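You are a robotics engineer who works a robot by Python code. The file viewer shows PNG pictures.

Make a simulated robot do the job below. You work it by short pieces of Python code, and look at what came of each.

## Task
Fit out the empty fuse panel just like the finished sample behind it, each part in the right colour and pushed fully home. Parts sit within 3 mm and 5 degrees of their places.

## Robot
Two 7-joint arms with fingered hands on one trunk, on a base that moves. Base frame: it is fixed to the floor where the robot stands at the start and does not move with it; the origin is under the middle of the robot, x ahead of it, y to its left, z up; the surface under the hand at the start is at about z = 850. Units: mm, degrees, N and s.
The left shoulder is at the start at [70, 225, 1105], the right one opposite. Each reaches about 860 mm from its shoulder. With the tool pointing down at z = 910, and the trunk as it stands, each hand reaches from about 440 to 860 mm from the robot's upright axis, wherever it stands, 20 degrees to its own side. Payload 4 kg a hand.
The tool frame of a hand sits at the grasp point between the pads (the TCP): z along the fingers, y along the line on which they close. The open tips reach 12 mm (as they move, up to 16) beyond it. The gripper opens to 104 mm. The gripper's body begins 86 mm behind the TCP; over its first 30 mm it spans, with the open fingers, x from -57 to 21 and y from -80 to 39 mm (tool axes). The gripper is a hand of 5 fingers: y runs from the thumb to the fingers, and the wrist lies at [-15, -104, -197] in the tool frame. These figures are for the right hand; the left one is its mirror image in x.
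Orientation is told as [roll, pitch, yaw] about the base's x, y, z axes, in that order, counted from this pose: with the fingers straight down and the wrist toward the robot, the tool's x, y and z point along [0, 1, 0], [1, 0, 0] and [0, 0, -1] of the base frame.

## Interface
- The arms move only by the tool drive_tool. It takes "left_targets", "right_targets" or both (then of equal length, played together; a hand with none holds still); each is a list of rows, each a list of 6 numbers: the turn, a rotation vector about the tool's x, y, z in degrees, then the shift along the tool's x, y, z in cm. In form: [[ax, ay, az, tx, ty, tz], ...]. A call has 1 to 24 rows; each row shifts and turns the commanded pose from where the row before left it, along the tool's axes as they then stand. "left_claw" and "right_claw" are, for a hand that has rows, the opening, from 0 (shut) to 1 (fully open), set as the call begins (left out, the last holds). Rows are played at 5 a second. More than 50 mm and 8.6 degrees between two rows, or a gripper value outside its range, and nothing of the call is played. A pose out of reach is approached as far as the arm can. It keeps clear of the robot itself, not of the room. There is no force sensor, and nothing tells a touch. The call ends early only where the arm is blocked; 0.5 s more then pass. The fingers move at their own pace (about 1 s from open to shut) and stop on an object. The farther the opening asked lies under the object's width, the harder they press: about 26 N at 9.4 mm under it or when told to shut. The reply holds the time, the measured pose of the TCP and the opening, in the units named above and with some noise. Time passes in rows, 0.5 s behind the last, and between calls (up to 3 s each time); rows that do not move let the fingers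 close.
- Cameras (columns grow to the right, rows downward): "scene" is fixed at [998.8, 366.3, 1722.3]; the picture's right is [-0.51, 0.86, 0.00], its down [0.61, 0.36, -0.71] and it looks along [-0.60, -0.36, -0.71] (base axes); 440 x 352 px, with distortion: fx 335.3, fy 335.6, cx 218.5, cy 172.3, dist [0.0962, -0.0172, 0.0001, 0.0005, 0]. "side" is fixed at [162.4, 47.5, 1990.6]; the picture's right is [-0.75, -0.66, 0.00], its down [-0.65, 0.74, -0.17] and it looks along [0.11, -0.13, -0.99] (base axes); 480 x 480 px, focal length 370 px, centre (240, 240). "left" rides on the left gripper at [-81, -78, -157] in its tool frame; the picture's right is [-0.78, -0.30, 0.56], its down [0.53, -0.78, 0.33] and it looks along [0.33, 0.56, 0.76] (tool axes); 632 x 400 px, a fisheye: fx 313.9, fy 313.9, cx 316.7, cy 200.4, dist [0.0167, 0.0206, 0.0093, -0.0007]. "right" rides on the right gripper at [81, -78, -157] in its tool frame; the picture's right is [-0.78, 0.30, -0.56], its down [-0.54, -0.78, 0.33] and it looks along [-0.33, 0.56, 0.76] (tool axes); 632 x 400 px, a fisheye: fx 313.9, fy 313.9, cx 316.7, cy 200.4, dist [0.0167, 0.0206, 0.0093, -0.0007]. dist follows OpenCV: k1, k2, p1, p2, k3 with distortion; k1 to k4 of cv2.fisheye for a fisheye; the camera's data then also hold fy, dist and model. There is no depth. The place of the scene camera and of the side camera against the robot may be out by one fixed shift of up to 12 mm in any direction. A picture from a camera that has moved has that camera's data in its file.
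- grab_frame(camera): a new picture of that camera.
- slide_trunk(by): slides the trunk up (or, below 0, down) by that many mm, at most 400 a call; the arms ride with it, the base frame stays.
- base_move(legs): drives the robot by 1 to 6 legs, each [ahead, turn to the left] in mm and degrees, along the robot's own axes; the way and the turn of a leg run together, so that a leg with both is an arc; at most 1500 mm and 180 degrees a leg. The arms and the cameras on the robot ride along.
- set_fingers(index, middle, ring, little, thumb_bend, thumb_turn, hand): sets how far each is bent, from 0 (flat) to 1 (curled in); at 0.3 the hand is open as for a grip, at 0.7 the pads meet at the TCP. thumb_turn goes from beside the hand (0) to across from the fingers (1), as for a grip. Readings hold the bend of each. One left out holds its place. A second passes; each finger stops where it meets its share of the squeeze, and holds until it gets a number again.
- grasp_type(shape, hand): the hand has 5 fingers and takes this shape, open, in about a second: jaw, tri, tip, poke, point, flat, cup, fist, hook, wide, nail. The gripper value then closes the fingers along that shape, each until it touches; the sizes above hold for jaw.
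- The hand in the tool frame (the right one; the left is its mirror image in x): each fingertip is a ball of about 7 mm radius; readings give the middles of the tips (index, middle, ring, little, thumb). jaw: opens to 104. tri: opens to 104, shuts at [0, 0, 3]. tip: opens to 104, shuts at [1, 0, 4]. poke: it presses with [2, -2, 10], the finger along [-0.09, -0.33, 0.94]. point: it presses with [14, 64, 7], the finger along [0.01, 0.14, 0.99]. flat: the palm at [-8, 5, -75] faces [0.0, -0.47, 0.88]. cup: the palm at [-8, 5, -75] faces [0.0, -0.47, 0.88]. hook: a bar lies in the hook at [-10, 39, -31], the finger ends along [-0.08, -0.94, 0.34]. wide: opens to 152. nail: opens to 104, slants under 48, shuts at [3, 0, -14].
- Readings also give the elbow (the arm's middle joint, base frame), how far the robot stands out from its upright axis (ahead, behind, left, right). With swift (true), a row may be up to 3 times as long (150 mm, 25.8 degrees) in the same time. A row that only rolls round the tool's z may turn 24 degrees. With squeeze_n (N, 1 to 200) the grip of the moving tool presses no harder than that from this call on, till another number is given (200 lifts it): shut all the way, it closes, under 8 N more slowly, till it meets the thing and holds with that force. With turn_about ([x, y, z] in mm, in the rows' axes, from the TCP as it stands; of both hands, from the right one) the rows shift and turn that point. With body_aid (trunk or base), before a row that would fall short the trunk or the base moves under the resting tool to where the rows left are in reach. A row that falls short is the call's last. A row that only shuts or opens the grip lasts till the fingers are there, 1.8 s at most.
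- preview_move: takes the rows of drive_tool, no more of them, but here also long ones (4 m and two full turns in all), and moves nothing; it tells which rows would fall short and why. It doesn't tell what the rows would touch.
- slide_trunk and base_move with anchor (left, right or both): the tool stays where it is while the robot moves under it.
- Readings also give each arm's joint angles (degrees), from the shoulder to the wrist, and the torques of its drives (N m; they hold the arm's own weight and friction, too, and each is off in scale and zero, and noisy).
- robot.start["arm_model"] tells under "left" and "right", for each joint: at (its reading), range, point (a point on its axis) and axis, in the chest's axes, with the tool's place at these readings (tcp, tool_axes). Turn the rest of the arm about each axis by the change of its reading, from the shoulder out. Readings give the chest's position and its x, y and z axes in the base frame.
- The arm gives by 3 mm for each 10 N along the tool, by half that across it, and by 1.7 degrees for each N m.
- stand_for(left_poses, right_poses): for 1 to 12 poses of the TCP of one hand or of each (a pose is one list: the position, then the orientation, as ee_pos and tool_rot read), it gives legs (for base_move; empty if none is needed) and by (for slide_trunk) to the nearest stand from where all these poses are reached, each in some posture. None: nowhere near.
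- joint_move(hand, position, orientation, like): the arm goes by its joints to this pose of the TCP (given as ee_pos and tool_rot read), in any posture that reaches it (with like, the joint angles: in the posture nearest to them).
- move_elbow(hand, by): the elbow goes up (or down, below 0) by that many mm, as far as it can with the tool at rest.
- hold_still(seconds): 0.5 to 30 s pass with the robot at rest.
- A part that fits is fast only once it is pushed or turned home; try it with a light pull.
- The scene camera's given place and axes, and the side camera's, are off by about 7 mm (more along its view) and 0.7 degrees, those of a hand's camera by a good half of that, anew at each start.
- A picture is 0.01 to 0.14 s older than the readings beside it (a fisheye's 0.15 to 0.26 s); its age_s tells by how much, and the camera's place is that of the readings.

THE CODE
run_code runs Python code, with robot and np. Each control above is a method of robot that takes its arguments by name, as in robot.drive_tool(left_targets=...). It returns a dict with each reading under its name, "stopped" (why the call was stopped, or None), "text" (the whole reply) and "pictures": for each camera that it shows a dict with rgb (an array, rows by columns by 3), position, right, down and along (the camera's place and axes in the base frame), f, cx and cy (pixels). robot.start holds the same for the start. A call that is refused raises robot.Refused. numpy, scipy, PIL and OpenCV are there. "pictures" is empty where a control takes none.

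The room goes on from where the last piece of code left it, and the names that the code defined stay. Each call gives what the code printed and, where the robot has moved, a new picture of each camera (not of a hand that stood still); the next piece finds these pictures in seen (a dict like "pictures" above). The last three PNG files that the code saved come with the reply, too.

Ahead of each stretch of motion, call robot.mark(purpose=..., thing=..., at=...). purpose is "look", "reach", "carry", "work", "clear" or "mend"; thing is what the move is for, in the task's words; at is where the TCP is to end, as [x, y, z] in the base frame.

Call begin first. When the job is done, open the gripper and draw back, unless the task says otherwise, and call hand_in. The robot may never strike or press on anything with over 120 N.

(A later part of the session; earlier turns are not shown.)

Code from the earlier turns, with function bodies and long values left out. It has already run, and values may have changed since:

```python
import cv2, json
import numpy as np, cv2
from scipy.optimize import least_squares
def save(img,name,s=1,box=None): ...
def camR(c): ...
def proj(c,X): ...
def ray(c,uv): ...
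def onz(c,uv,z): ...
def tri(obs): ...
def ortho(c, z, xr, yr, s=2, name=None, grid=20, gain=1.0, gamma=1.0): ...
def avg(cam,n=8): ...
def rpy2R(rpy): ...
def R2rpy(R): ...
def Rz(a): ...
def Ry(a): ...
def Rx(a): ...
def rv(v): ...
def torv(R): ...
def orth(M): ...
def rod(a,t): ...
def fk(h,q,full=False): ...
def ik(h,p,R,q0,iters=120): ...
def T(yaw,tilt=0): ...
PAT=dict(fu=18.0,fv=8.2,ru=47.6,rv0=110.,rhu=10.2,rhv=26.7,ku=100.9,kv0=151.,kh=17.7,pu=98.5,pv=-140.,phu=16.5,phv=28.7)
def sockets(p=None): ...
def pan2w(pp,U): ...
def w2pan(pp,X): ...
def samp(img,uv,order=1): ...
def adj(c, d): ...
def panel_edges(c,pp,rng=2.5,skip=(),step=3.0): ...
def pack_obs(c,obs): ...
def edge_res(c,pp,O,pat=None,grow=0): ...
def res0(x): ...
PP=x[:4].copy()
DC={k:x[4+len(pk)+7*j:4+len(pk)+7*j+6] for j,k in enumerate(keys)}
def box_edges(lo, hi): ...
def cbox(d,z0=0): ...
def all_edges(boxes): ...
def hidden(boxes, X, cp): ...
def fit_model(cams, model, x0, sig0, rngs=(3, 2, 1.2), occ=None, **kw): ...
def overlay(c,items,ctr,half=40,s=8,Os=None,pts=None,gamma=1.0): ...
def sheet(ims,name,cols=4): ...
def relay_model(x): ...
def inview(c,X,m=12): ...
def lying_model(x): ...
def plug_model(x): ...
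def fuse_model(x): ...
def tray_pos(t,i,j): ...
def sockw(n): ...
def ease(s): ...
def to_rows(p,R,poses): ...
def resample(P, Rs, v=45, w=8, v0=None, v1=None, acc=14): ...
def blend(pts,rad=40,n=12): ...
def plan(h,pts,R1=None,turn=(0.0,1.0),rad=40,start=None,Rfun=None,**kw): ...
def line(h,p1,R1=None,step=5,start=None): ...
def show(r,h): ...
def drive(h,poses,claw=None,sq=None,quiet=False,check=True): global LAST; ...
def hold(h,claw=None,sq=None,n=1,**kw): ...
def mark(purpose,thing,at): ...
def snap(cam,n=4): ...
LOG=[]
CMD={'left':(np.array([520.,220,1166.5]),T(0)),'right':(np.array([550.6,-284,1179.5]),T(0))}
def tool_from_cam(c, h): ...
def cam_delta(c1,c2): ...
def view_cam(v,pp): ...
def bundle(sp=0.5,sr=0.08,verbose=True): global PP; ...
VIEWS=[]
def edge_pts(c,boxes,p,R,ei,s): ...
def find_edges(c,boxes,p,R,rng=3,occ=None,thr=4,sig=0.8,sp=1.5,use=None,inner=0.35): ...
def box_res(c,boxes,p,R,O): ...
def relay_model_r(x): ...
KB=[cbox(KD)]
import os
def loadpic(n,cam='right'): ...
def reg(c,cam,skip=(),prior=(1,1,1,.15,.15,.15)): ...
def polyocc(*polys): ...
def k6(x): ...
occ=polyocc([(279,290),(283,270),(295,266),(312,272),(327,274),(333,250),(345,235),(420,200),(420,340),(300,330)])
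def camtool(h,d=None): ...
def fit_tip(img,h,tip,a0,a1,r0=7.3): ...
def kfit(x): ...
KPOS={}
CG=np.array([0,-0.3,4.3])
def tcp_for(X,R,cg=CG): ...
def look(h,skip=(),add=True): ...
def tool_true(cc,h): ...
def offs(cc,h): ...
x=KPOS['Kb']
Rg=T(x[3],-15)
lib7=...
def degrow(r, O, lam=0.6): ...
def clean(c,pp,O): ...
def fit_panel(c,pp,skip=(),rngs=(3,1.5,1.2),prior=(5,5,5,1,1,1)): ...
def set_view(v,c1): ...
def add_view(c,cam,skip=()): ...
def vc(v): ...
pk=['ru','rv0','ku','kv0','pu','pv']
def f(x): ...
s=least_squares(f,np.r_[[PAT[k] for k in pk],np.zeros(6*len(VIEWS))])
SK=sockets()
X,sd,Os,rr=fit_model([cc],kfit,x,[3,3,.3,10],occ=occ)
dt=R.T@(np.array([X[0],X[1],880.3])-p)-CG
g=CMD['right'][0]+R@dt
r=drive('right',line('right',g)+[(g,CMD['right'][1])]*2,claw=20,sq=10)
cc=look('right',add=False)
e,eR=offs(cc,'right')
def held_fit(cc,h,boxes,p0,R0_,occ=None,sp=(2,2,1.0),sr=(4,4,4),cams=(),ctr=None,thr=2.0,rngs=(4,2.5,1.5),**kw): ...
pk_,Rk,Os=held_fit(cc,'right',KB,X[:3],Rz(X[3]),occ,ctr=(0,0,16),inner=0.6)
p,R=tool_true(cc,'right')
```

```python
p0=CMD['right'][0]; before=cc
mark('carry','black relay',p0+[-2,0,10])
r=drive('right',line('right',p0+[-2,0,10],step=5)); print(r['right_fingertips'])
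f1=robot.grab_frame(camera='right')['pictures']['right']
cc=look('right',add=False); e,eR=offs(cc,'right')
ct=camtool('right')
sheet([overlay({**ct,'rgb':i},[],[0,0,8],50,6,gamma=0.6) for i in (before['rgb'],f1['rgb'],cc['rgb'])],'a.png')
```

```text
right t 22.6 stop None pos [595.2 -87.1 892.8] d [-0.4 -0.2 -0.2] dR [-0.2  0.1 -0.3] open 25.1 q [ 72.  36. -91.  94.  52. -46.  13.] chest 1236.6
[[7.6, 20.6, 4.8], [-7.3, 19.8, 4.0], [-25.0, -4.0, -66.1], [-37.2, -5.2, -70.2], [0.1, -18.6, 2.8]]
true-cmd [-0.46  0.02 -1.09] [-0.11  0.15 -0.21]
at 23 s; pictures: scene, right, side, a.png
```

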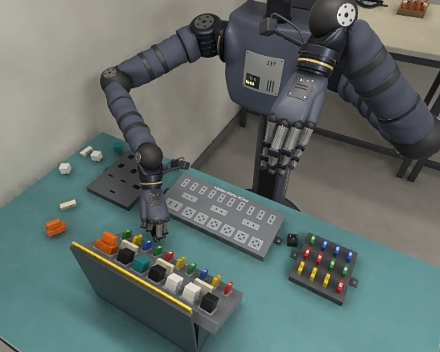

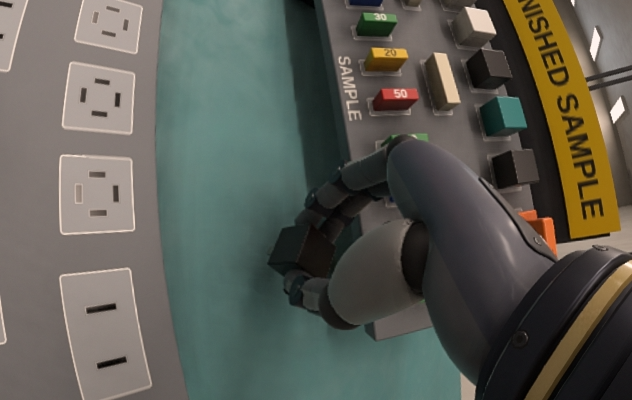

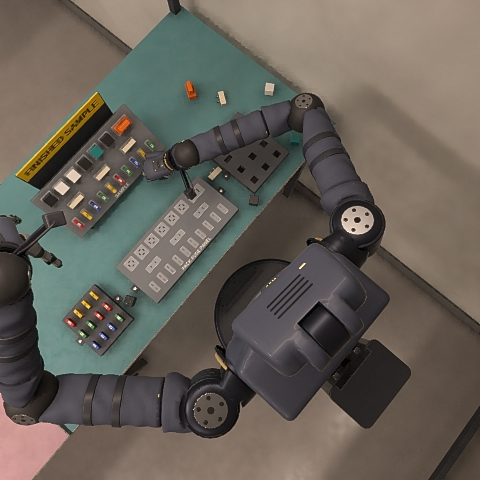

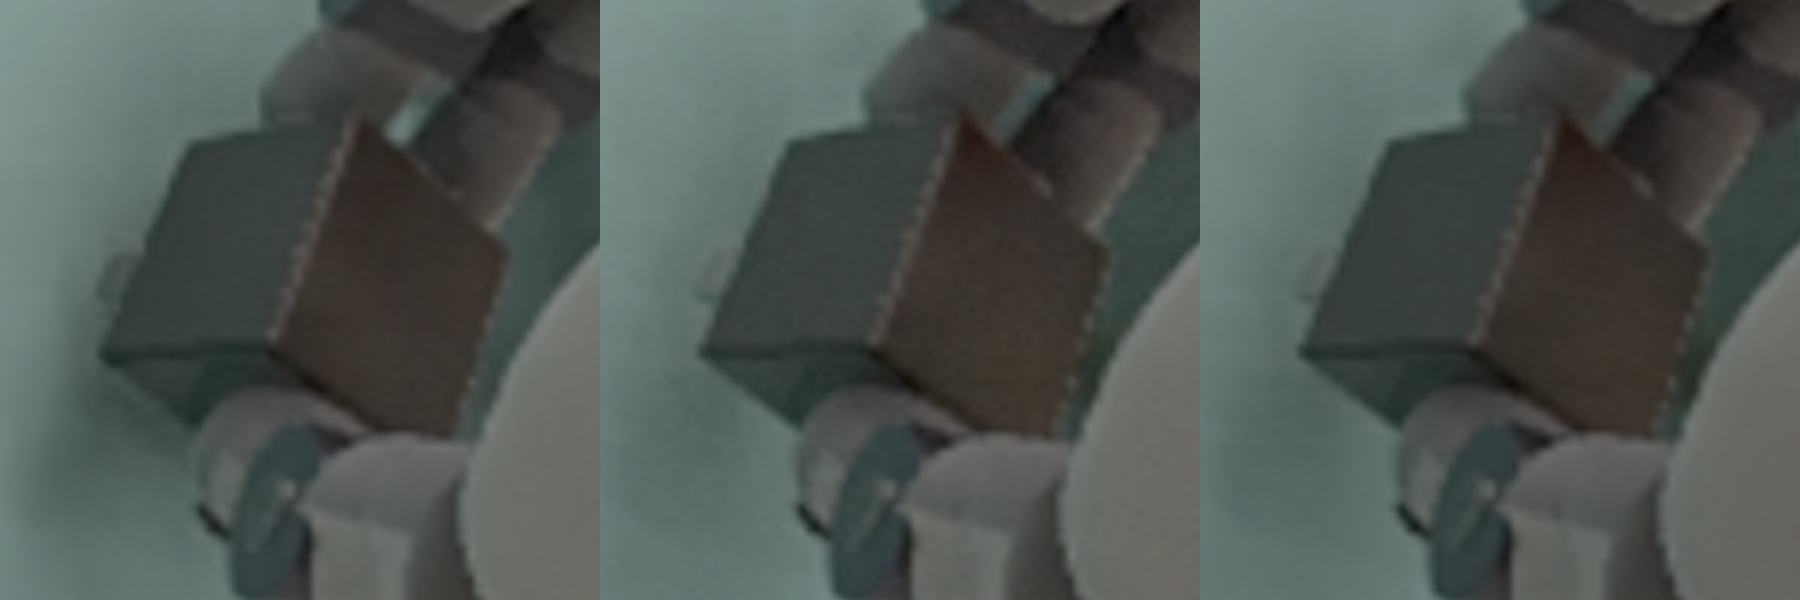

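```python
HELD={}
p,R=tool_true(before,'right'); HELD['right']=(R.T@(np.array([599.0,-87.4,863.8])-p),R.T@Rz(52.3))
def tool_for(h,pp_,Rp):
    pt,Rt=HELD[h]; R=Rp@Rt.T; return np.asarray(pp_,float)-R@pt,R
def part_at(h,p,R): return p+R@HELD[h][0],R@HELD[h][1]
hv,Rh=tool_for('right',sockw('K3')+[0,0,16],Rz(PP[3])); mark('carry','black relay',hv)
p=CMD['right'][0]
r=drive('right',plan('right',[[p[0]-12,p[1],935],[hv[0],hv[1],935],hv],Rh,turn=(0.15,0.9),rad=30,v=32)); print(r['right_fingertips'])
cc=look('right',skip=('K3',)); e,eR=offs(cc,'right')
pk_,Rk=part_at('right',*tool_true(cc,'right'))
pk_,Rk,Os=held_fit(cc,'right',KB,pk_,Rk,occ,ctr=(0,0,16),inner=0.2)
print('part vs socket',np.round(pk_-sockw('K3'),2),np.round(torv(Rk@Rz(PP[3]).T),2))
KPINS=[([-3.15,s*8.5-.4,-11],[3.15,s*8.5+.4,0]) for s in (1,-1)]+[([s*8.5-.4,-3.15,-11],[s*8.5+.4,3.15,0]) for s in (1,-1)]
sheet([overlay(cc,[(KB+KPINS,pk_,Rk)],pk_+[0,0,8],55,8,Os[0],gamma=0.7),overlay(cc,[],pk_+[0,0,8],55,8,gamma=0.7)],'a.png')
```

```text
right t 25.0 stop None pos [479.4  42.4 912.7] d [ 0.5 -0.4 -1. ] dR [-0.2  0.1 -0.3] open 25.1 q [  66.    5.  -89.   99.   28. -105.   80.] chest 1234.0
[[7.6, 20.6, 4.8], [-7.3, 19.8, 4.0], [-25.0, -4.0, -66.1], [-37.2, -5.2, -70.2], [0.1, -18.6, 2.8]]
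true-cmd [ 0.71 -0.57  3.92] [-0.32  0.16 -0.32]
fit shift [ 0.09 -0.21 -0.13] rot [1.15 1.3  0.36] sd [0.32 0.35 0.49 0.73 0.83 0.68] res 0.15 [113]
part vs socket [ 0.37 -0.35 20.2 ] [0.82 1.47 0.01]
at 25 s; pictures: scene, right, side, a.png
```

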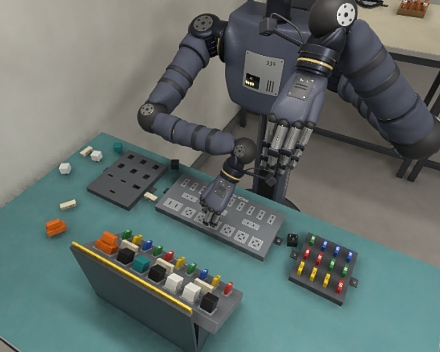

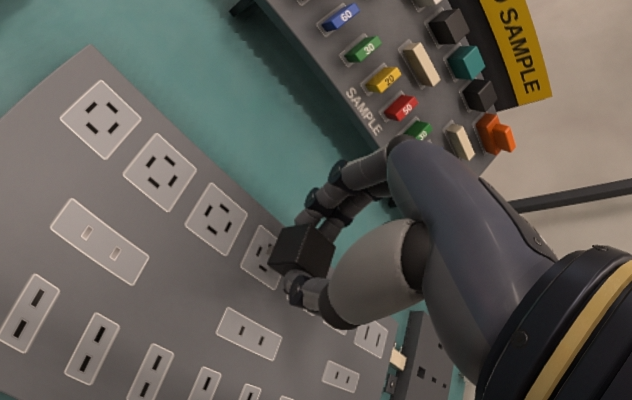

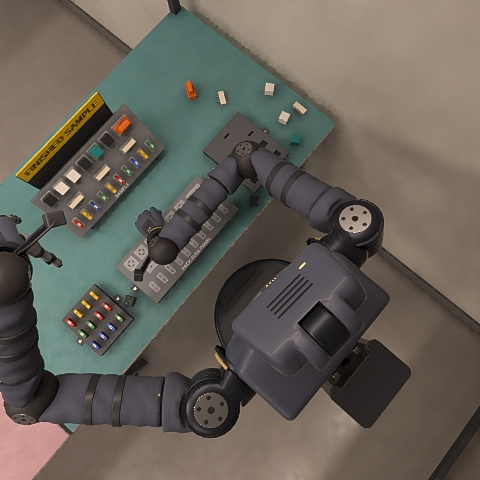

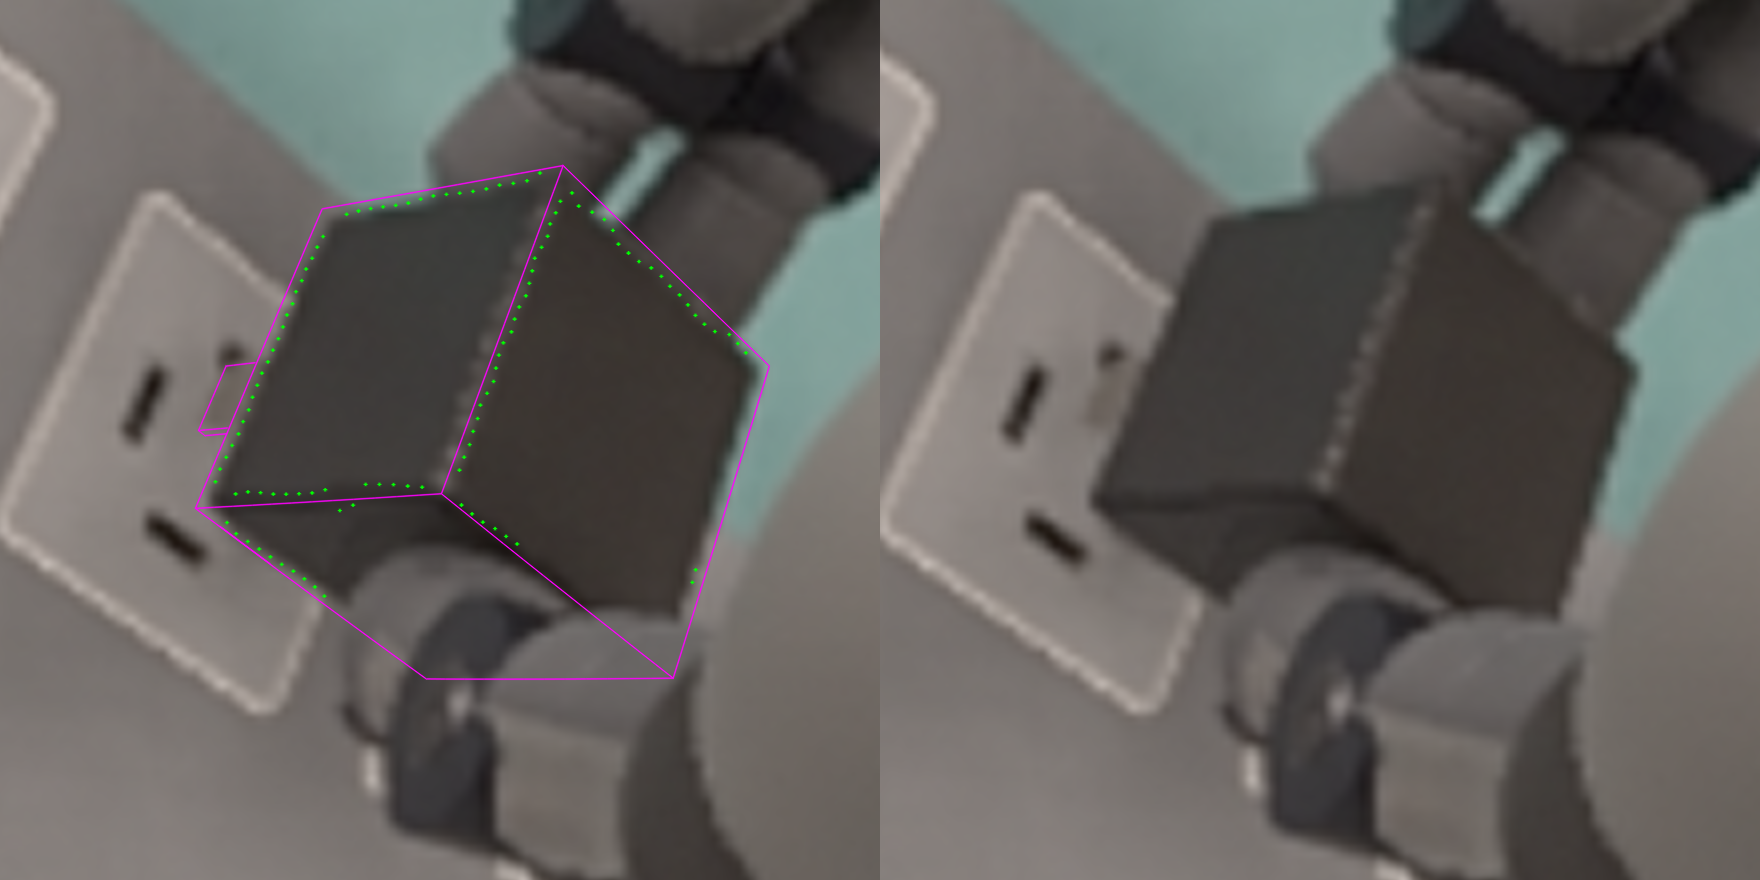

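```python
bundle()
print(cc['d'],tool_from_cam(cc,'right'))
def report():
  for v in VIEWS:
    if v['cam'] not in CMD: continue
    r=degrow(edge_res(vc(v),PP,v['O']),v['O'])[0]; h=v['cam']
    pt,Rt=tool_true(vc(v),h); pg,Rg_=tool_from_cam(v['c'],h)
    s='' if 'cmd' not in v['c'] else f"given-cmd {np.round(pg-v['c']['cmd'][0],1)} {np.round(torv(Rg_@v['c']['cmd'][1].T),2)}"
    print(h,np.round(pg),'pnp-given',np.round(pt-pg,1),np.round(torv(Rt@Rg_.T),2),s,round(r.std(),2))
report()
```

```text
PP [378.03  25.63 877.71   1.24] [0.67 0.61 0.94 0.11] cost 43.0 11
left [ 2.24  2.46 -2.9  -0.25  0.03  0.43] [1.19 1.31 1.45 0.14 0.16 0.13]
right [ 2.85  2.15  2.47 -0.26  0.31 -0.18] [0.52 0.55 1.01 0.09 0.06 0.08]
[ 1.98462841 -0.42802675 -2.83338864 -0.17685668  0.06228849 -0.11925352] (array([479.88053274,  36.8054925 , 918.58845756]), array([[-0.03253712,  0.99946925,  0.00160086],
       [ 0.96150889,  0.0317385 , -0.27293465],
       [-0.27284059, -0.00734126, -0.96203125]]))
left [ 520.  219. 1167.] pnp-given [-0.7 -0.7  0.2] [ 0.13 -0.08 -0.05]  0.05
right [ 551. -286. 1180.] pnp-given [ 1.2 -1.4 -2.1] [0.39 0.11 0.08]  0.06
right [559.  49. 946.] pnp-given [-0.2 -0.4 -0.7] [-0.06  0.03  0.02] given-cmd [0.1 0.4 1. ] [ 0.02 -0.1   0.1 ] 0.08
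left [ 520.  219. 1296.] pnp-given [-0.4 -1.4  1.1] [ 0.2  -0.05  0.05] given-cmd [ 0.3 -0.7 -0.3] [ 0.03 -0.07 -0.21] 0.07
right [555.  49. 892.] pnp-given [-0.7  0.  -1.2] [ 0.01  0.11 -0.  ] given-cmd [-0.2  1.2  2.6] [ 0.02 -0.06  0.19] 0.07
right [476. 181. 917.] pnp-given [ 0.   0.3 -0.6] [ 0.03  0.02 -0.1 ] given-cmd [ 0.1 -0.6  1.6] [-0.2  -0.09  0.03] 0.09
right [594. -84. 918.] pnp-given [ 1.1 -1.6 -1.3] [0.14 0.2  0.09] given-cmd [0.1 1.4 0.9] [-0.11  0.15 -0.09] 0.07
right [598. -86. 883.] pnp-given [-0.1  1.2  0.4] [0.53 0.04 0.04] given-cmd [ 0.5 -0.4 -0. ] [-0.27  0.07 -0.11] 0.09
right [481.  42. 914.] pnp-given [-1.   0.1  3.5] [-0.18  0.16 -0.07] given-cmd [ 1.8 -0.6  0.4] [-0.15  0.04 -0.26] 0.12
at 25 s; pictures: none, as the robot has not moved
```

```python
fl=sorted(f[:3] for f in os.listdir('pics') if f.endswith('right.png'))[-8:]
for n in fl:
    c1=loadpic([n]); c2=reg(c1,'right',('K3',),prior=(5,5,5,.5,.5,.5)); print(n,json.load(open(f'pics/{n}_right.json'))['age_s'],c1['position'],np.round(tool_true(c2,'right')[0]-CMD['right'][0],2))
for i in range(3):
    c1=robot.grab_frame(camera='right')['pictures']['right']; c2=reg(c1,'right',('K3',),prior=(5,5,5,.5,.5,.5)); print(c1['age_s'],c1['position'],np.round(tool_true(c2,'right')[0]-CMD['right'][0],2))
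```

```text
142 0.221 [ 399.   158.8 1044.6] [ 0.74 -0.56  3.91]
143 0.221 [ 399.   158.8 1044.6] [ 0.73 -0.56  3.91]
144 0.221 [ 399.   158.8 1044.6] [ 0.74 -0.57  3.9 ]
145 0.221 [ 399.   158.8 1044.6] [ 0.73 -0.56  3.91]
146 0.221 [ 399.   158.8 1044.6] [ 0.73 -0.56  3.91]
147 0.221 [ 399.   158.8 1044.6] [ 0.74 -0.57  3.9 ]
148 0.221 [ 399.   158.8 1044.6] [ 0.74 -0.56  3.91]
149 0.221 [ 399.   158.8 1044.6] [ 0.74 -0.57  3.9 ]
0.221 [ 399.   158.8 1044.6] [ 0.74 -0.57  3.9 ]
0.221 [ 399.   158.8 1044.6] [ 0.74 -0.57  3.9 ]
0.221 [ 399.   158.8 1044.6] [ 0.73 -0.56  3.91]
at 25 s; pictures: none, as the robot has not moved
```

```python
VIEWS.pop(); bundle(verbose=False)
def look(h,skip=(),add=True):
    robot.grab_frame(camera=h)
    c=snap(h,3)
    if add and add_view(c,h,skip) is not None: bundle(verbose=False)
    return reg(c,h,skip)
def still(poses,n=1): return poses+[poses[-1]]*n
g=CMD['right'][0]+[-0.4,0.3,-2.5]; mark('carry','black relay',g)
r=drive('right',still(line('right',g),2))
cc=look('right',skip=('K3',)); e,eR=offs(cc,'right')
pk_,Rk=part_at('right',*tool_true(cc,'right'))
pk_,Rk,Os=held_fit(cc,'right',KB,pk_,Rk,occ,ctr=(0,0,16),inner=0.2)
print('part vs socket',np.round(pk_-sockw('K3'),2),np.round(torv(Rk@Rz(PP[3]).T),2),'pin tips',np.round(pk_+Rk@[0,0,-11]-sockw('K3'),2))
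sheet([overlay(cc,[(KB+KPINS,pk_,Rk)],pk_+[0,0,0],40,11,Os[0],gamma=0.7),overlay(cc,[],pk_+[0,0,0],40,11,gamma=0.7)],'a.png')
```

```text
right t 25.7 stop None pos [478.5  41.8 910.4] d [ 0.  -1.3 -0.8] dR [-0.1  0.  -0.2] open 25.1 q [  66.    5.  -89.   99.   28. -105.   80.] chest 1234.0
true-cmd [ 0.38 -1.44  0.35] [-0.18  0.11 -0.06]
fit shift [ 0.2  -0.08 -0.28] rot [ 1.68  1.91 -0.34] sd [0.31 0.33 0.45 0.74 0.88 0.72] res 0.12 [116]
part vs socket [-0.03 -0.8  13.19] [ 1.5   2.02 -0.4 ] pin tips [-0.42 -0.51  2.2 ]
at 26 s; pictures: scene, side, a.png
```

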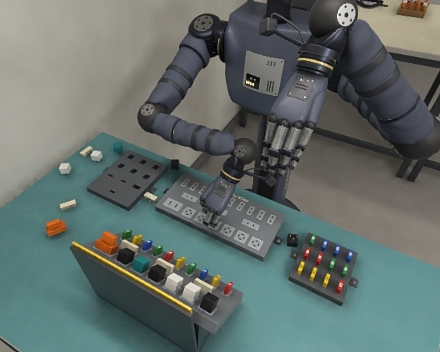

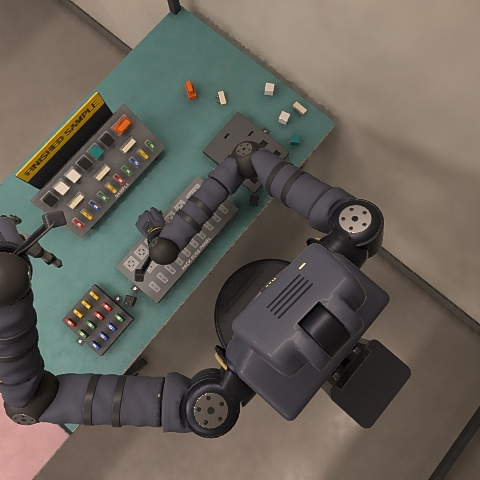

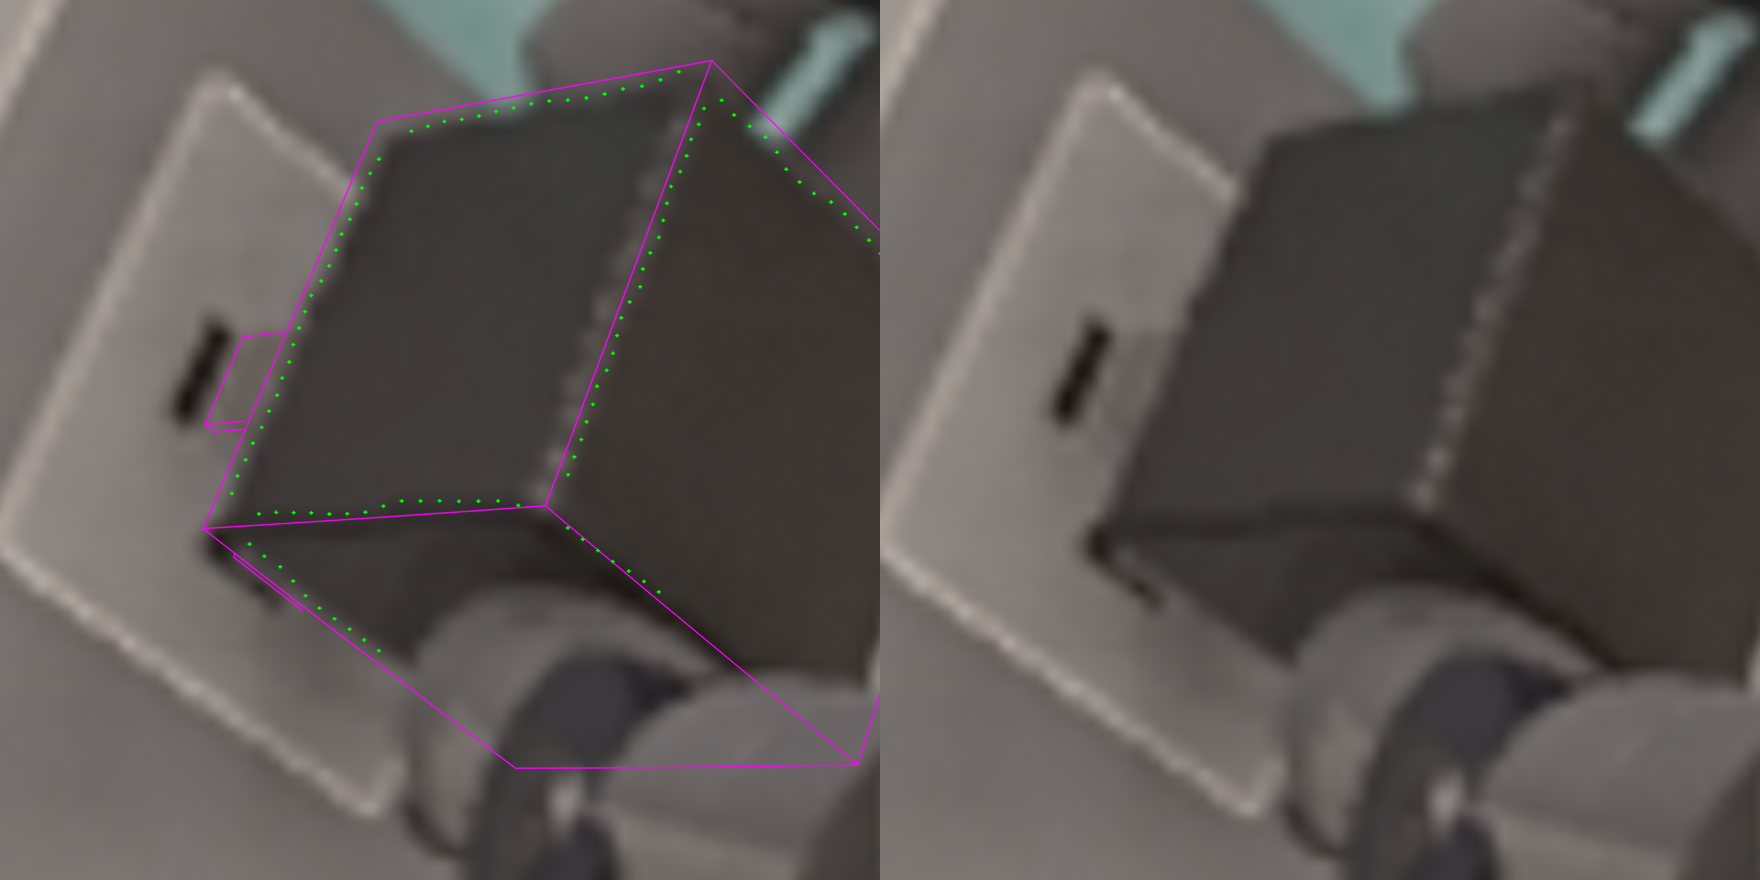

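```python
p,R=tool_true(cc,'right'); HELD['right']=(R.T@(pk_-p),R.T@Rk)
def cmd_for(h,pp_,Rp,e,eR):
    p,R=tool_for(h,pp_,Rp); return p-e,eR.T@R
Rt=rv([0.5,0.7,0])@Rz(PP[3])
def pin_pose(name,z,Rt,L=11): return sockw(name)+[0,0,z]+Rt@[0,0,L]
g1,R1=cmd_for('right',pin_pose('K3',1.5,Rt),Rt,e,eR); g2=g1+[0,0,-5.5]; mark('work','black relay',g2)
r=drive('right',still([(g1,R1)]+line('right',g2,R1,step=2,start=(g1,R1)),1)); print(r['right_fingertips'])
def held_report(h,name,boxes,pins,L,occ,ctr,s=8,half=55,**kw):
    cc=look(h,skip=(name,),add=False); e,eR=offs(cc,h)
    pk_,Rk=part_at(h,*tool_true(cc,h))
    pk_,Rk,Os=held_fit(cc,h,boxes,pk_,Rk,occ,ctr=ctr,**kw)
    print('part vs socket',np.round(pk_-sockw(name),2),np.round(torv(Rk@Rz(PP[3]).T),2),'pin tips',np.round(pk_+Rk@[0,0,-L]-sockw(name),2))
    sheet([overlay(cc,[(boxes+pins,pk_,Rk)],pk_+[0,0,6],half,s,Os[0],gamma=0.7),overlay(cc,[],pk_+[0,0,6],half,s,gamma=0.7)],'a.png')
    return cc,e,eR,pk_,Rk
cc,e,eR,pk_,Rk=held_report('right','K3',KB,KPINS,11,occ,(0,0,16),inner=0.2)
```

```text
right t 26.8 stop None pos [477.9  44.3 905.8] d [-0.2  0.2  0.8] dR [-0.2  0.1 -0.2] open 24.2 q [  66.    4.  -90.   98.   27. -105.   80.] chest 1234.0
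[[9.1, 19.5, 4.3], [-8.3, 19.1, 3.3], [-25.0, -4.0, -66.1], [-37.2, -5.2, -70.2], [1.1, -19.2, 2.7]]
true-cmd [ 0.29 -0.78  3.05] [-0.21  0.23  0.04]
fit shift [-0.39  0.45  0.31] rot [-1.63 -0.43 -0.64] sd [0.33 0.34 0.44 0.67 0.81 0.61] res 0.13 [117]
part vs socket [-0.26  0.55 10.01] [-1.16  0.39 -0.55] pin tips [-0.34  0.33 -0.98]
at 27 s; pictures: scene, right, side, a.png
```

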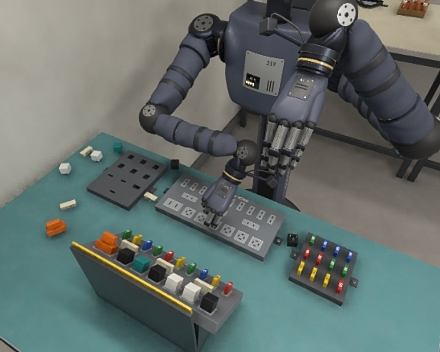

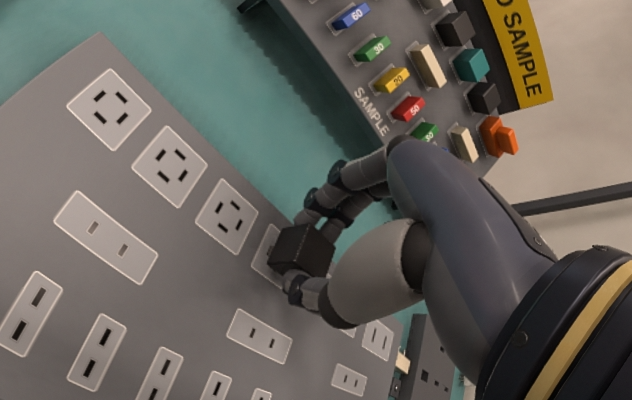

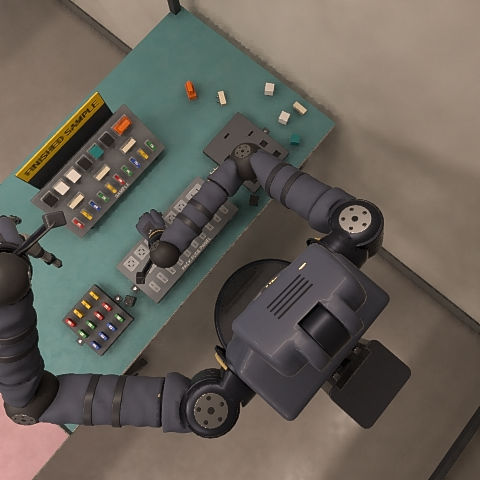

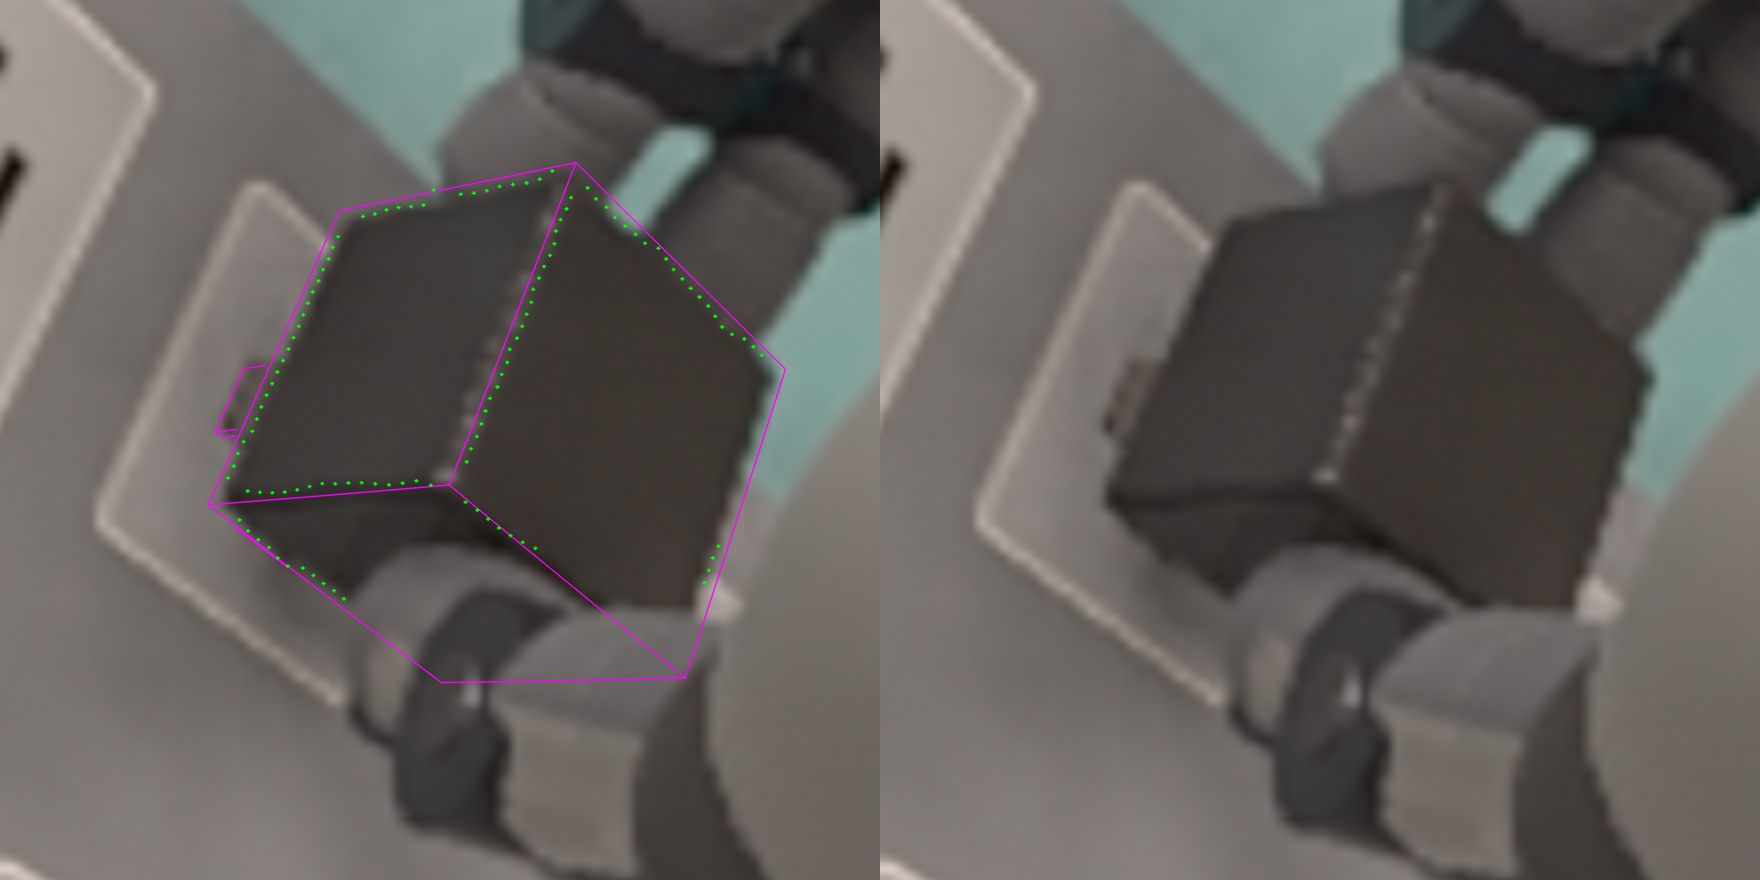

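```python
def slots(name):
    t=name[0]
    if t=='K': return [([-3.75,s*8.5-1.1,-0.01],[3.75,s*8.5+1.1,0]) for s in (1,-1)]+[([s*8.5-1.1,-3.75,-0.01],[s*8.5+1.1,3.75,0]) for s in (1,-1)]
    if t=='F': return [([s*8.3-4.5,-1.2,-0.01],[s*8.3+4.5,1.2,0]) for s in (1,-1)]
    if t=='R': return [([-3,s*9-1.2,-0.01],[3,s*9+1.2,0]) for s in (1,-1)]
    if t=='P': return [([-6.5,s*12-1.3,-0.01],[6.5,s*12+1.3,0]) for s in (1,-1)]
cc2=look('right',skip=('K3',),add=False); print(tool_true(cc2,'right')[0]-CMD['right'][0])
ctr=pan2w(PP,np.array(SK['K3'][:2])+[0,8.5]); c2=pan2w(PP,np.array(SK['K2'][:2])+[0,8.5])
def stretch(im): 
    lo,hi=np.percentile(im,[1,99]); return np.clip((im.astype(float)-lo)/(hi-lo)*255,0,255).astype(np.uint8)
sheet([overlay(cc,[(slots('K3'),sockw('K3'),Rz(PP[3]))],ctr,16,20),stretch(overlay(cc,[],ctr,16,20)),overlay(cc,[(slots('K2'),sockw('K2'),Rz(PP[3]))],c2,16,20)],'a.png')
print(LOG[-2][2]['right_joint torques'],LOG[-1][2]['right_joint torques'])
```

```text
[ 0.29068864 -0.7788678   3.04934703]
[14.25, -1.81, 5.75, 2.11, -0.63, -0.17, -0.15] [13.66, -2.58, 5.57, 1.8, -0.31, -0.07, -0.13]
at 27 s; pictures: a.png
```

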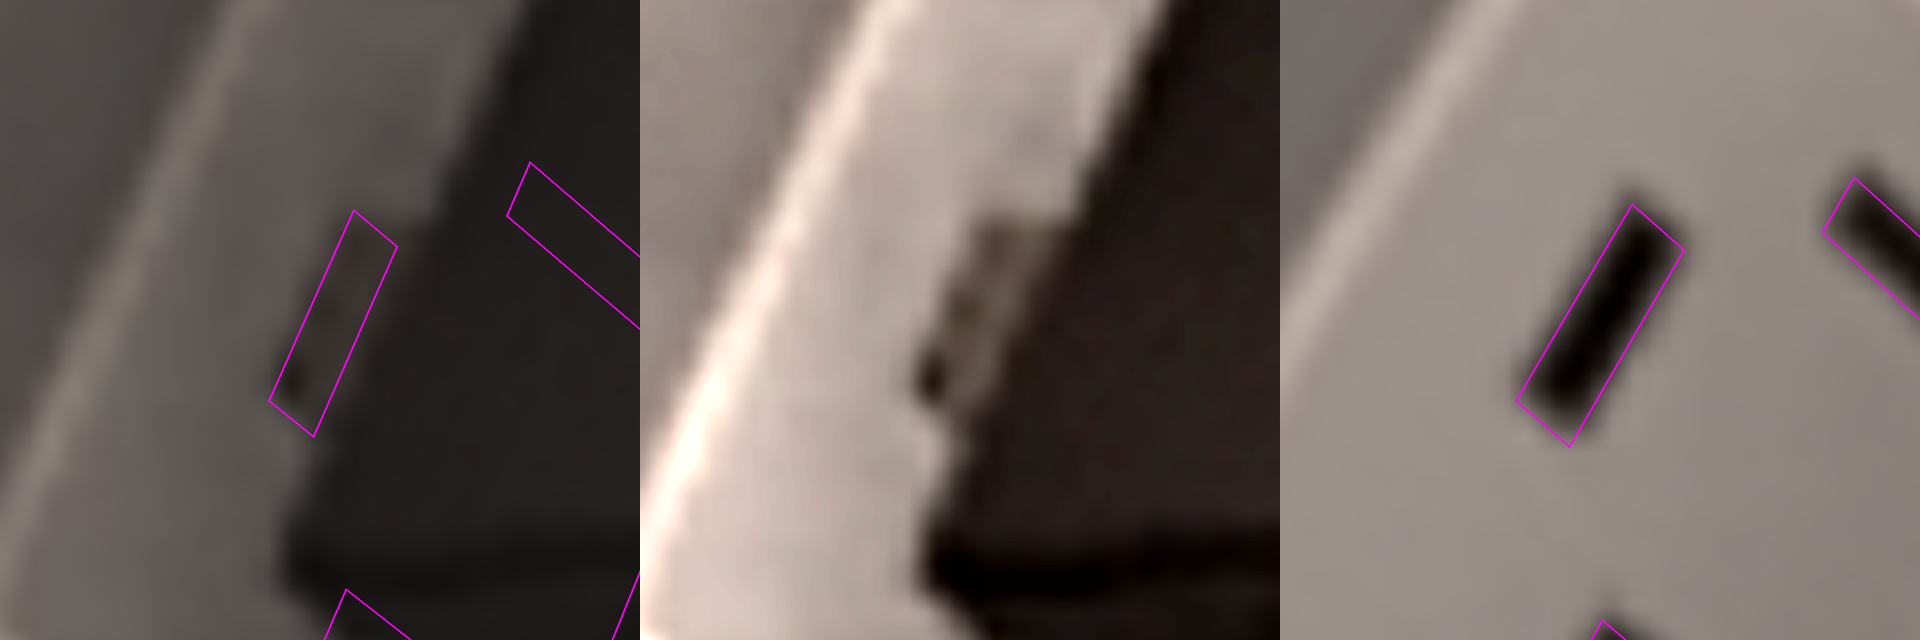

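```python
g=CMD['right'][0]+[0,0,-4]; mark('work','black relay',g)
r=drive('right',still(line('right',g,step=2),2)); print(r['right_fingertips'],r['right_joint torques'])
cc,e,eR,pk_,Rk=held_report('right','K3',KB,KPINS,11,occ,(0,0,16),inner=0.2,sp=(2,2,2))
```

```text
right t 27.7 stop None pos [479.   44.  904.3] d [ 0.9 -0.1  3.3] dR [-0.2  0.3  0. ] open 24.3 q [  66.    4.  -90.   98.   26. -104.   80.] chest 1234.0
[[9.1, 19.5, 4.3], [-8.3, 19.1, 3.3], [-25.0, -4.0, -66.1], [-37.2, -5.2, -70.2], [-0.7, -18.8, 3.0]] [12.01, -1.77, 4.7, 1.18, -0.26, -0.1, -0.08]
true-cmd [ 0.58 -0.39  4.28] [-0.16  0.17  0.07]
fit shift [-0.56  0.4   0.8 ] rot [-2.15 -0.04 -1.17] sd [0.38 0.4  0.55 0.67 0.84 0.62] res 0.12 [113]
part vs socket [-0.24  0.76  7.74] [-1.62  0.72 -1.06] pin tips [-0.38  0.45 -3.26]
at 28 s; pictures: scene, side, a.png
```

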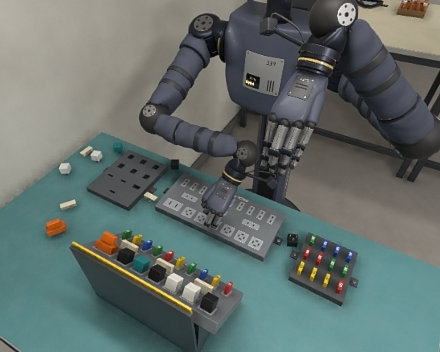

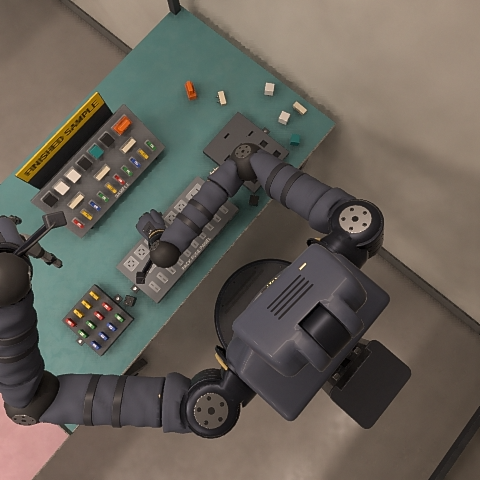

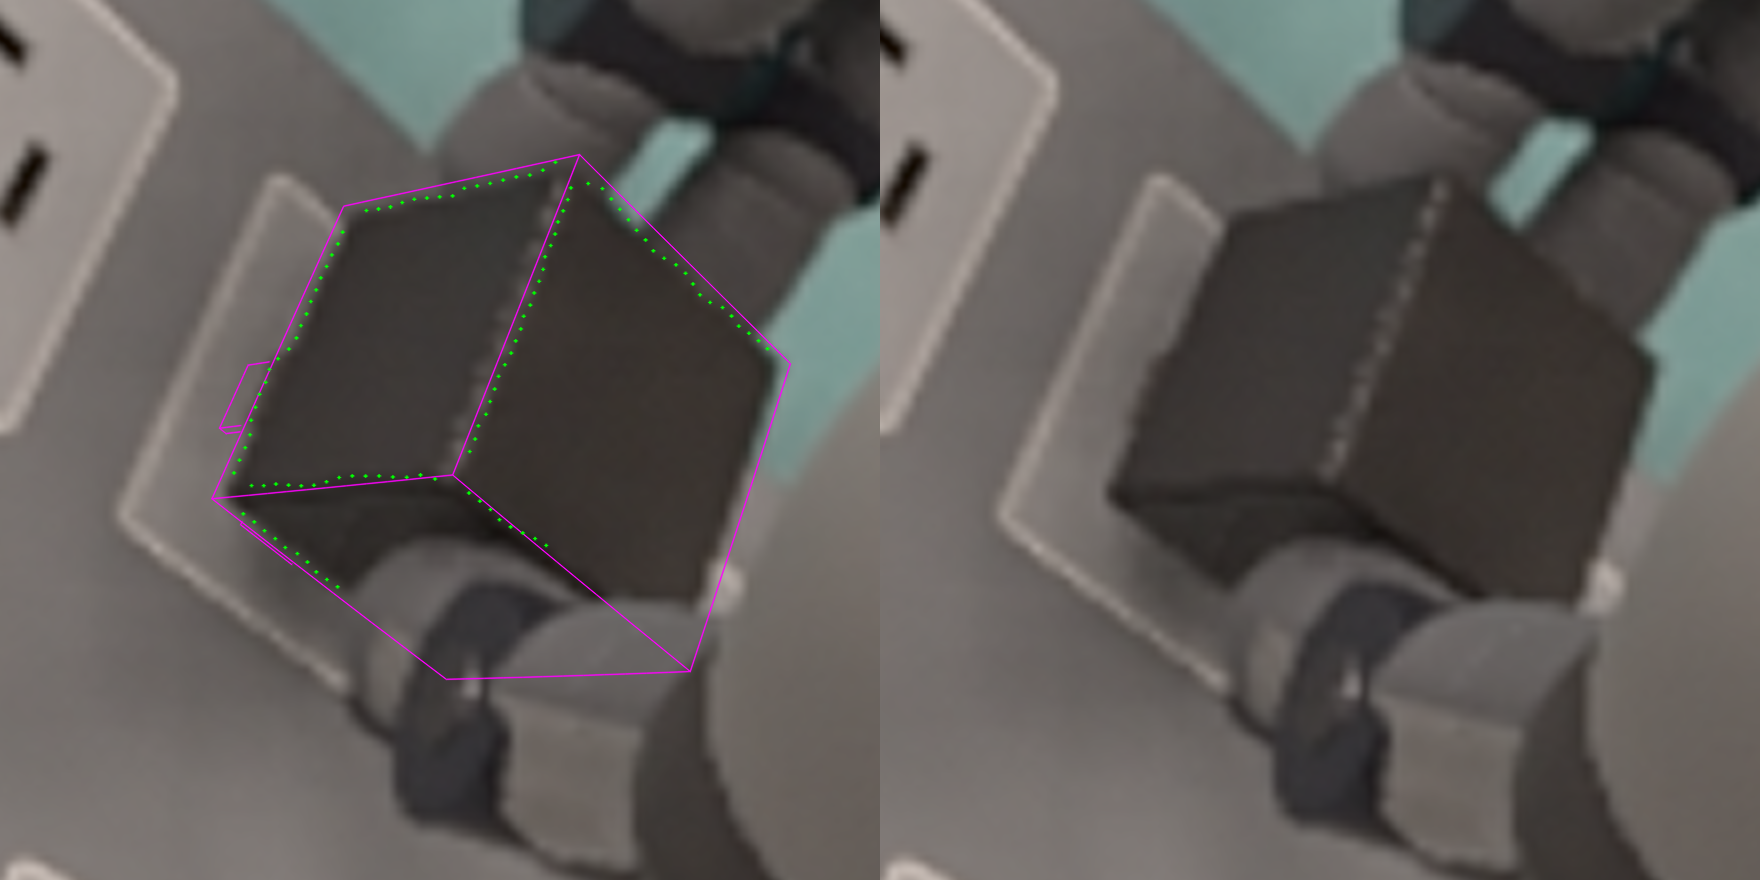

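```python
g=CMD['right'][0]+[0,0,-10]; mark('work','black relay',g)
r=drive('right',still(line('right',g,step=2.5),2),claw=18,sq=18); print(r['right_fingertips'],r['right_joint torques'])
cc,e,eR,pk_,Rk=held_report('right','K3',KB,KPINS,11,occ,(0,0,16),inner=0.2,sp=(2,2,3))
```

```text
right t 29.0 stop None pos [477.5  43.6 898.4] d [-0.6 -0.5  7.4] dR [-0.  -0.3 -0.2] open 24.9 q [  65.    4.  -91.   98.   25. -104.   80.] chest 1234.0
[[9.5, 19.4, 2.7], [-10.2, 19.0, 3.0], [-25.0, -4.0, -66.1], [-37.2, -5.2, -70.2], [-1.3, -18.4, 2.4]] [7.63, -2.09, 2.34, 0.86, 0.98, 0.58, -0.03]
true-cmd [ 0.52 -0.27  8.69] [-0.12 -0.38 -0.12]
fit shift [-0.46 -0.41  2.04] rot [-3.26 -0.25  0.22] sd [0.41 0.42 0.56 0.63 0.81 0.61] res 0.06 [111]
part vs socket [ 0.06 -0.22  3.39] [-2.7  -0.04  0.16] pin tips [ 0.07 -0.73 -7.59]
at 29 s; pictures: scene, right, side, a.png
```

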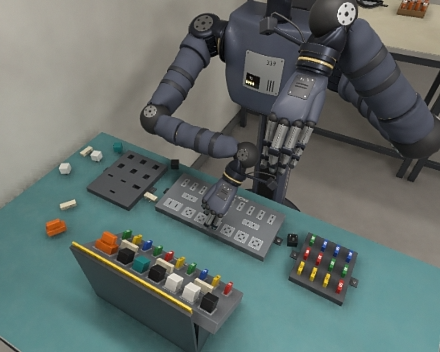

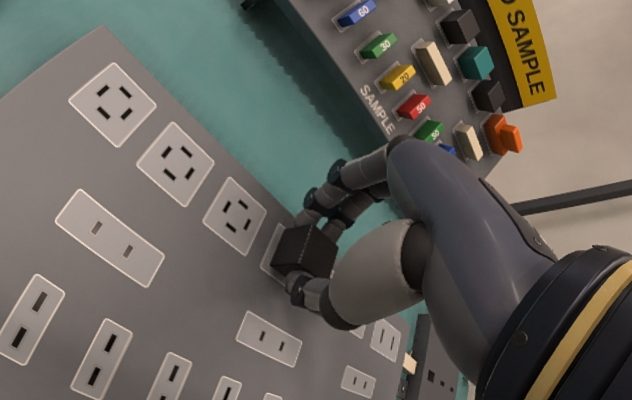

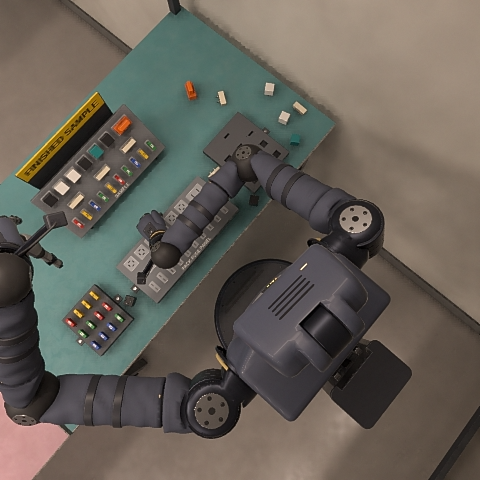

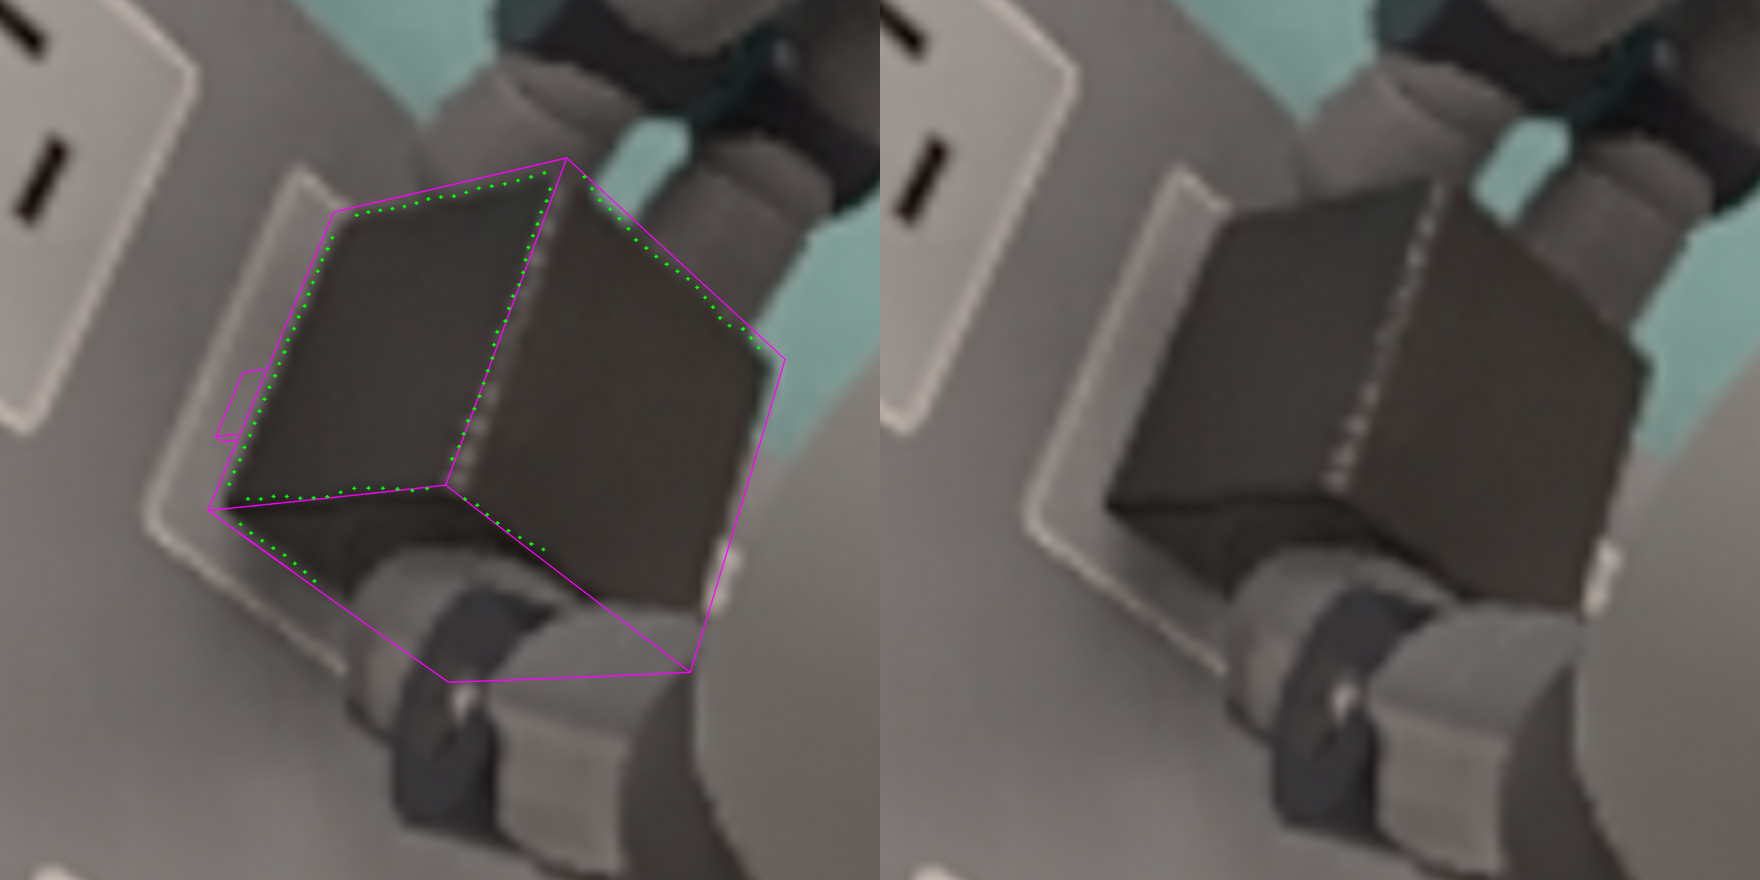

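```python
g=CMD['right'][0]+[0,0,-7]; mark('work','black relay',g)
r=drive('right',still(line('right',g,step=2.5),2),claw=16,sq=25); print(r['right_fingertips'],r['right_joint torques'])
cc,e,eR,pk_,Rk=held_report('right','K3',KB,KPINS,11,occ,(0,0,16),inner=0.2,sp=(2,2,3))
```

```text
right t 30.2 stop None pos [479.8  44.1 893.8] d [ 1.7 -0.   9.8] dR [ 0.1 -0.4 -0.3] open 23.8 q [  64.    4.  -91.   97.   25. -103.   80.] chest 1234.1
[[8.2, 19.3, 3.0], [-10.0, 19.1, 3.6], [-25.0, -4.0, -66.1], [-37.2, -5.2, -70.2], [-2.5, -18.0, 2.2]] [5.49, -1.65, 1.07, 0.15, 1.24, 1.24, -0.01]
true-cmd [ 0.87 -0.33 11.  ] [-0.1  -0.43 -0.2 ]
fit shift [ 0.08 -1.45  1.98] rot [-2.17  0.42  1.11] sd [0.41 0.42 0.57 0.64 0.82 0.66] res 0.07 [110]
part vs socket [ 0.77 -1.02 -1.37] [-1.6   0.58  0.96] pin tips [  0.66  -1.33 -12.36]
at 30 s; pictures: scene, right, side, a.png
```

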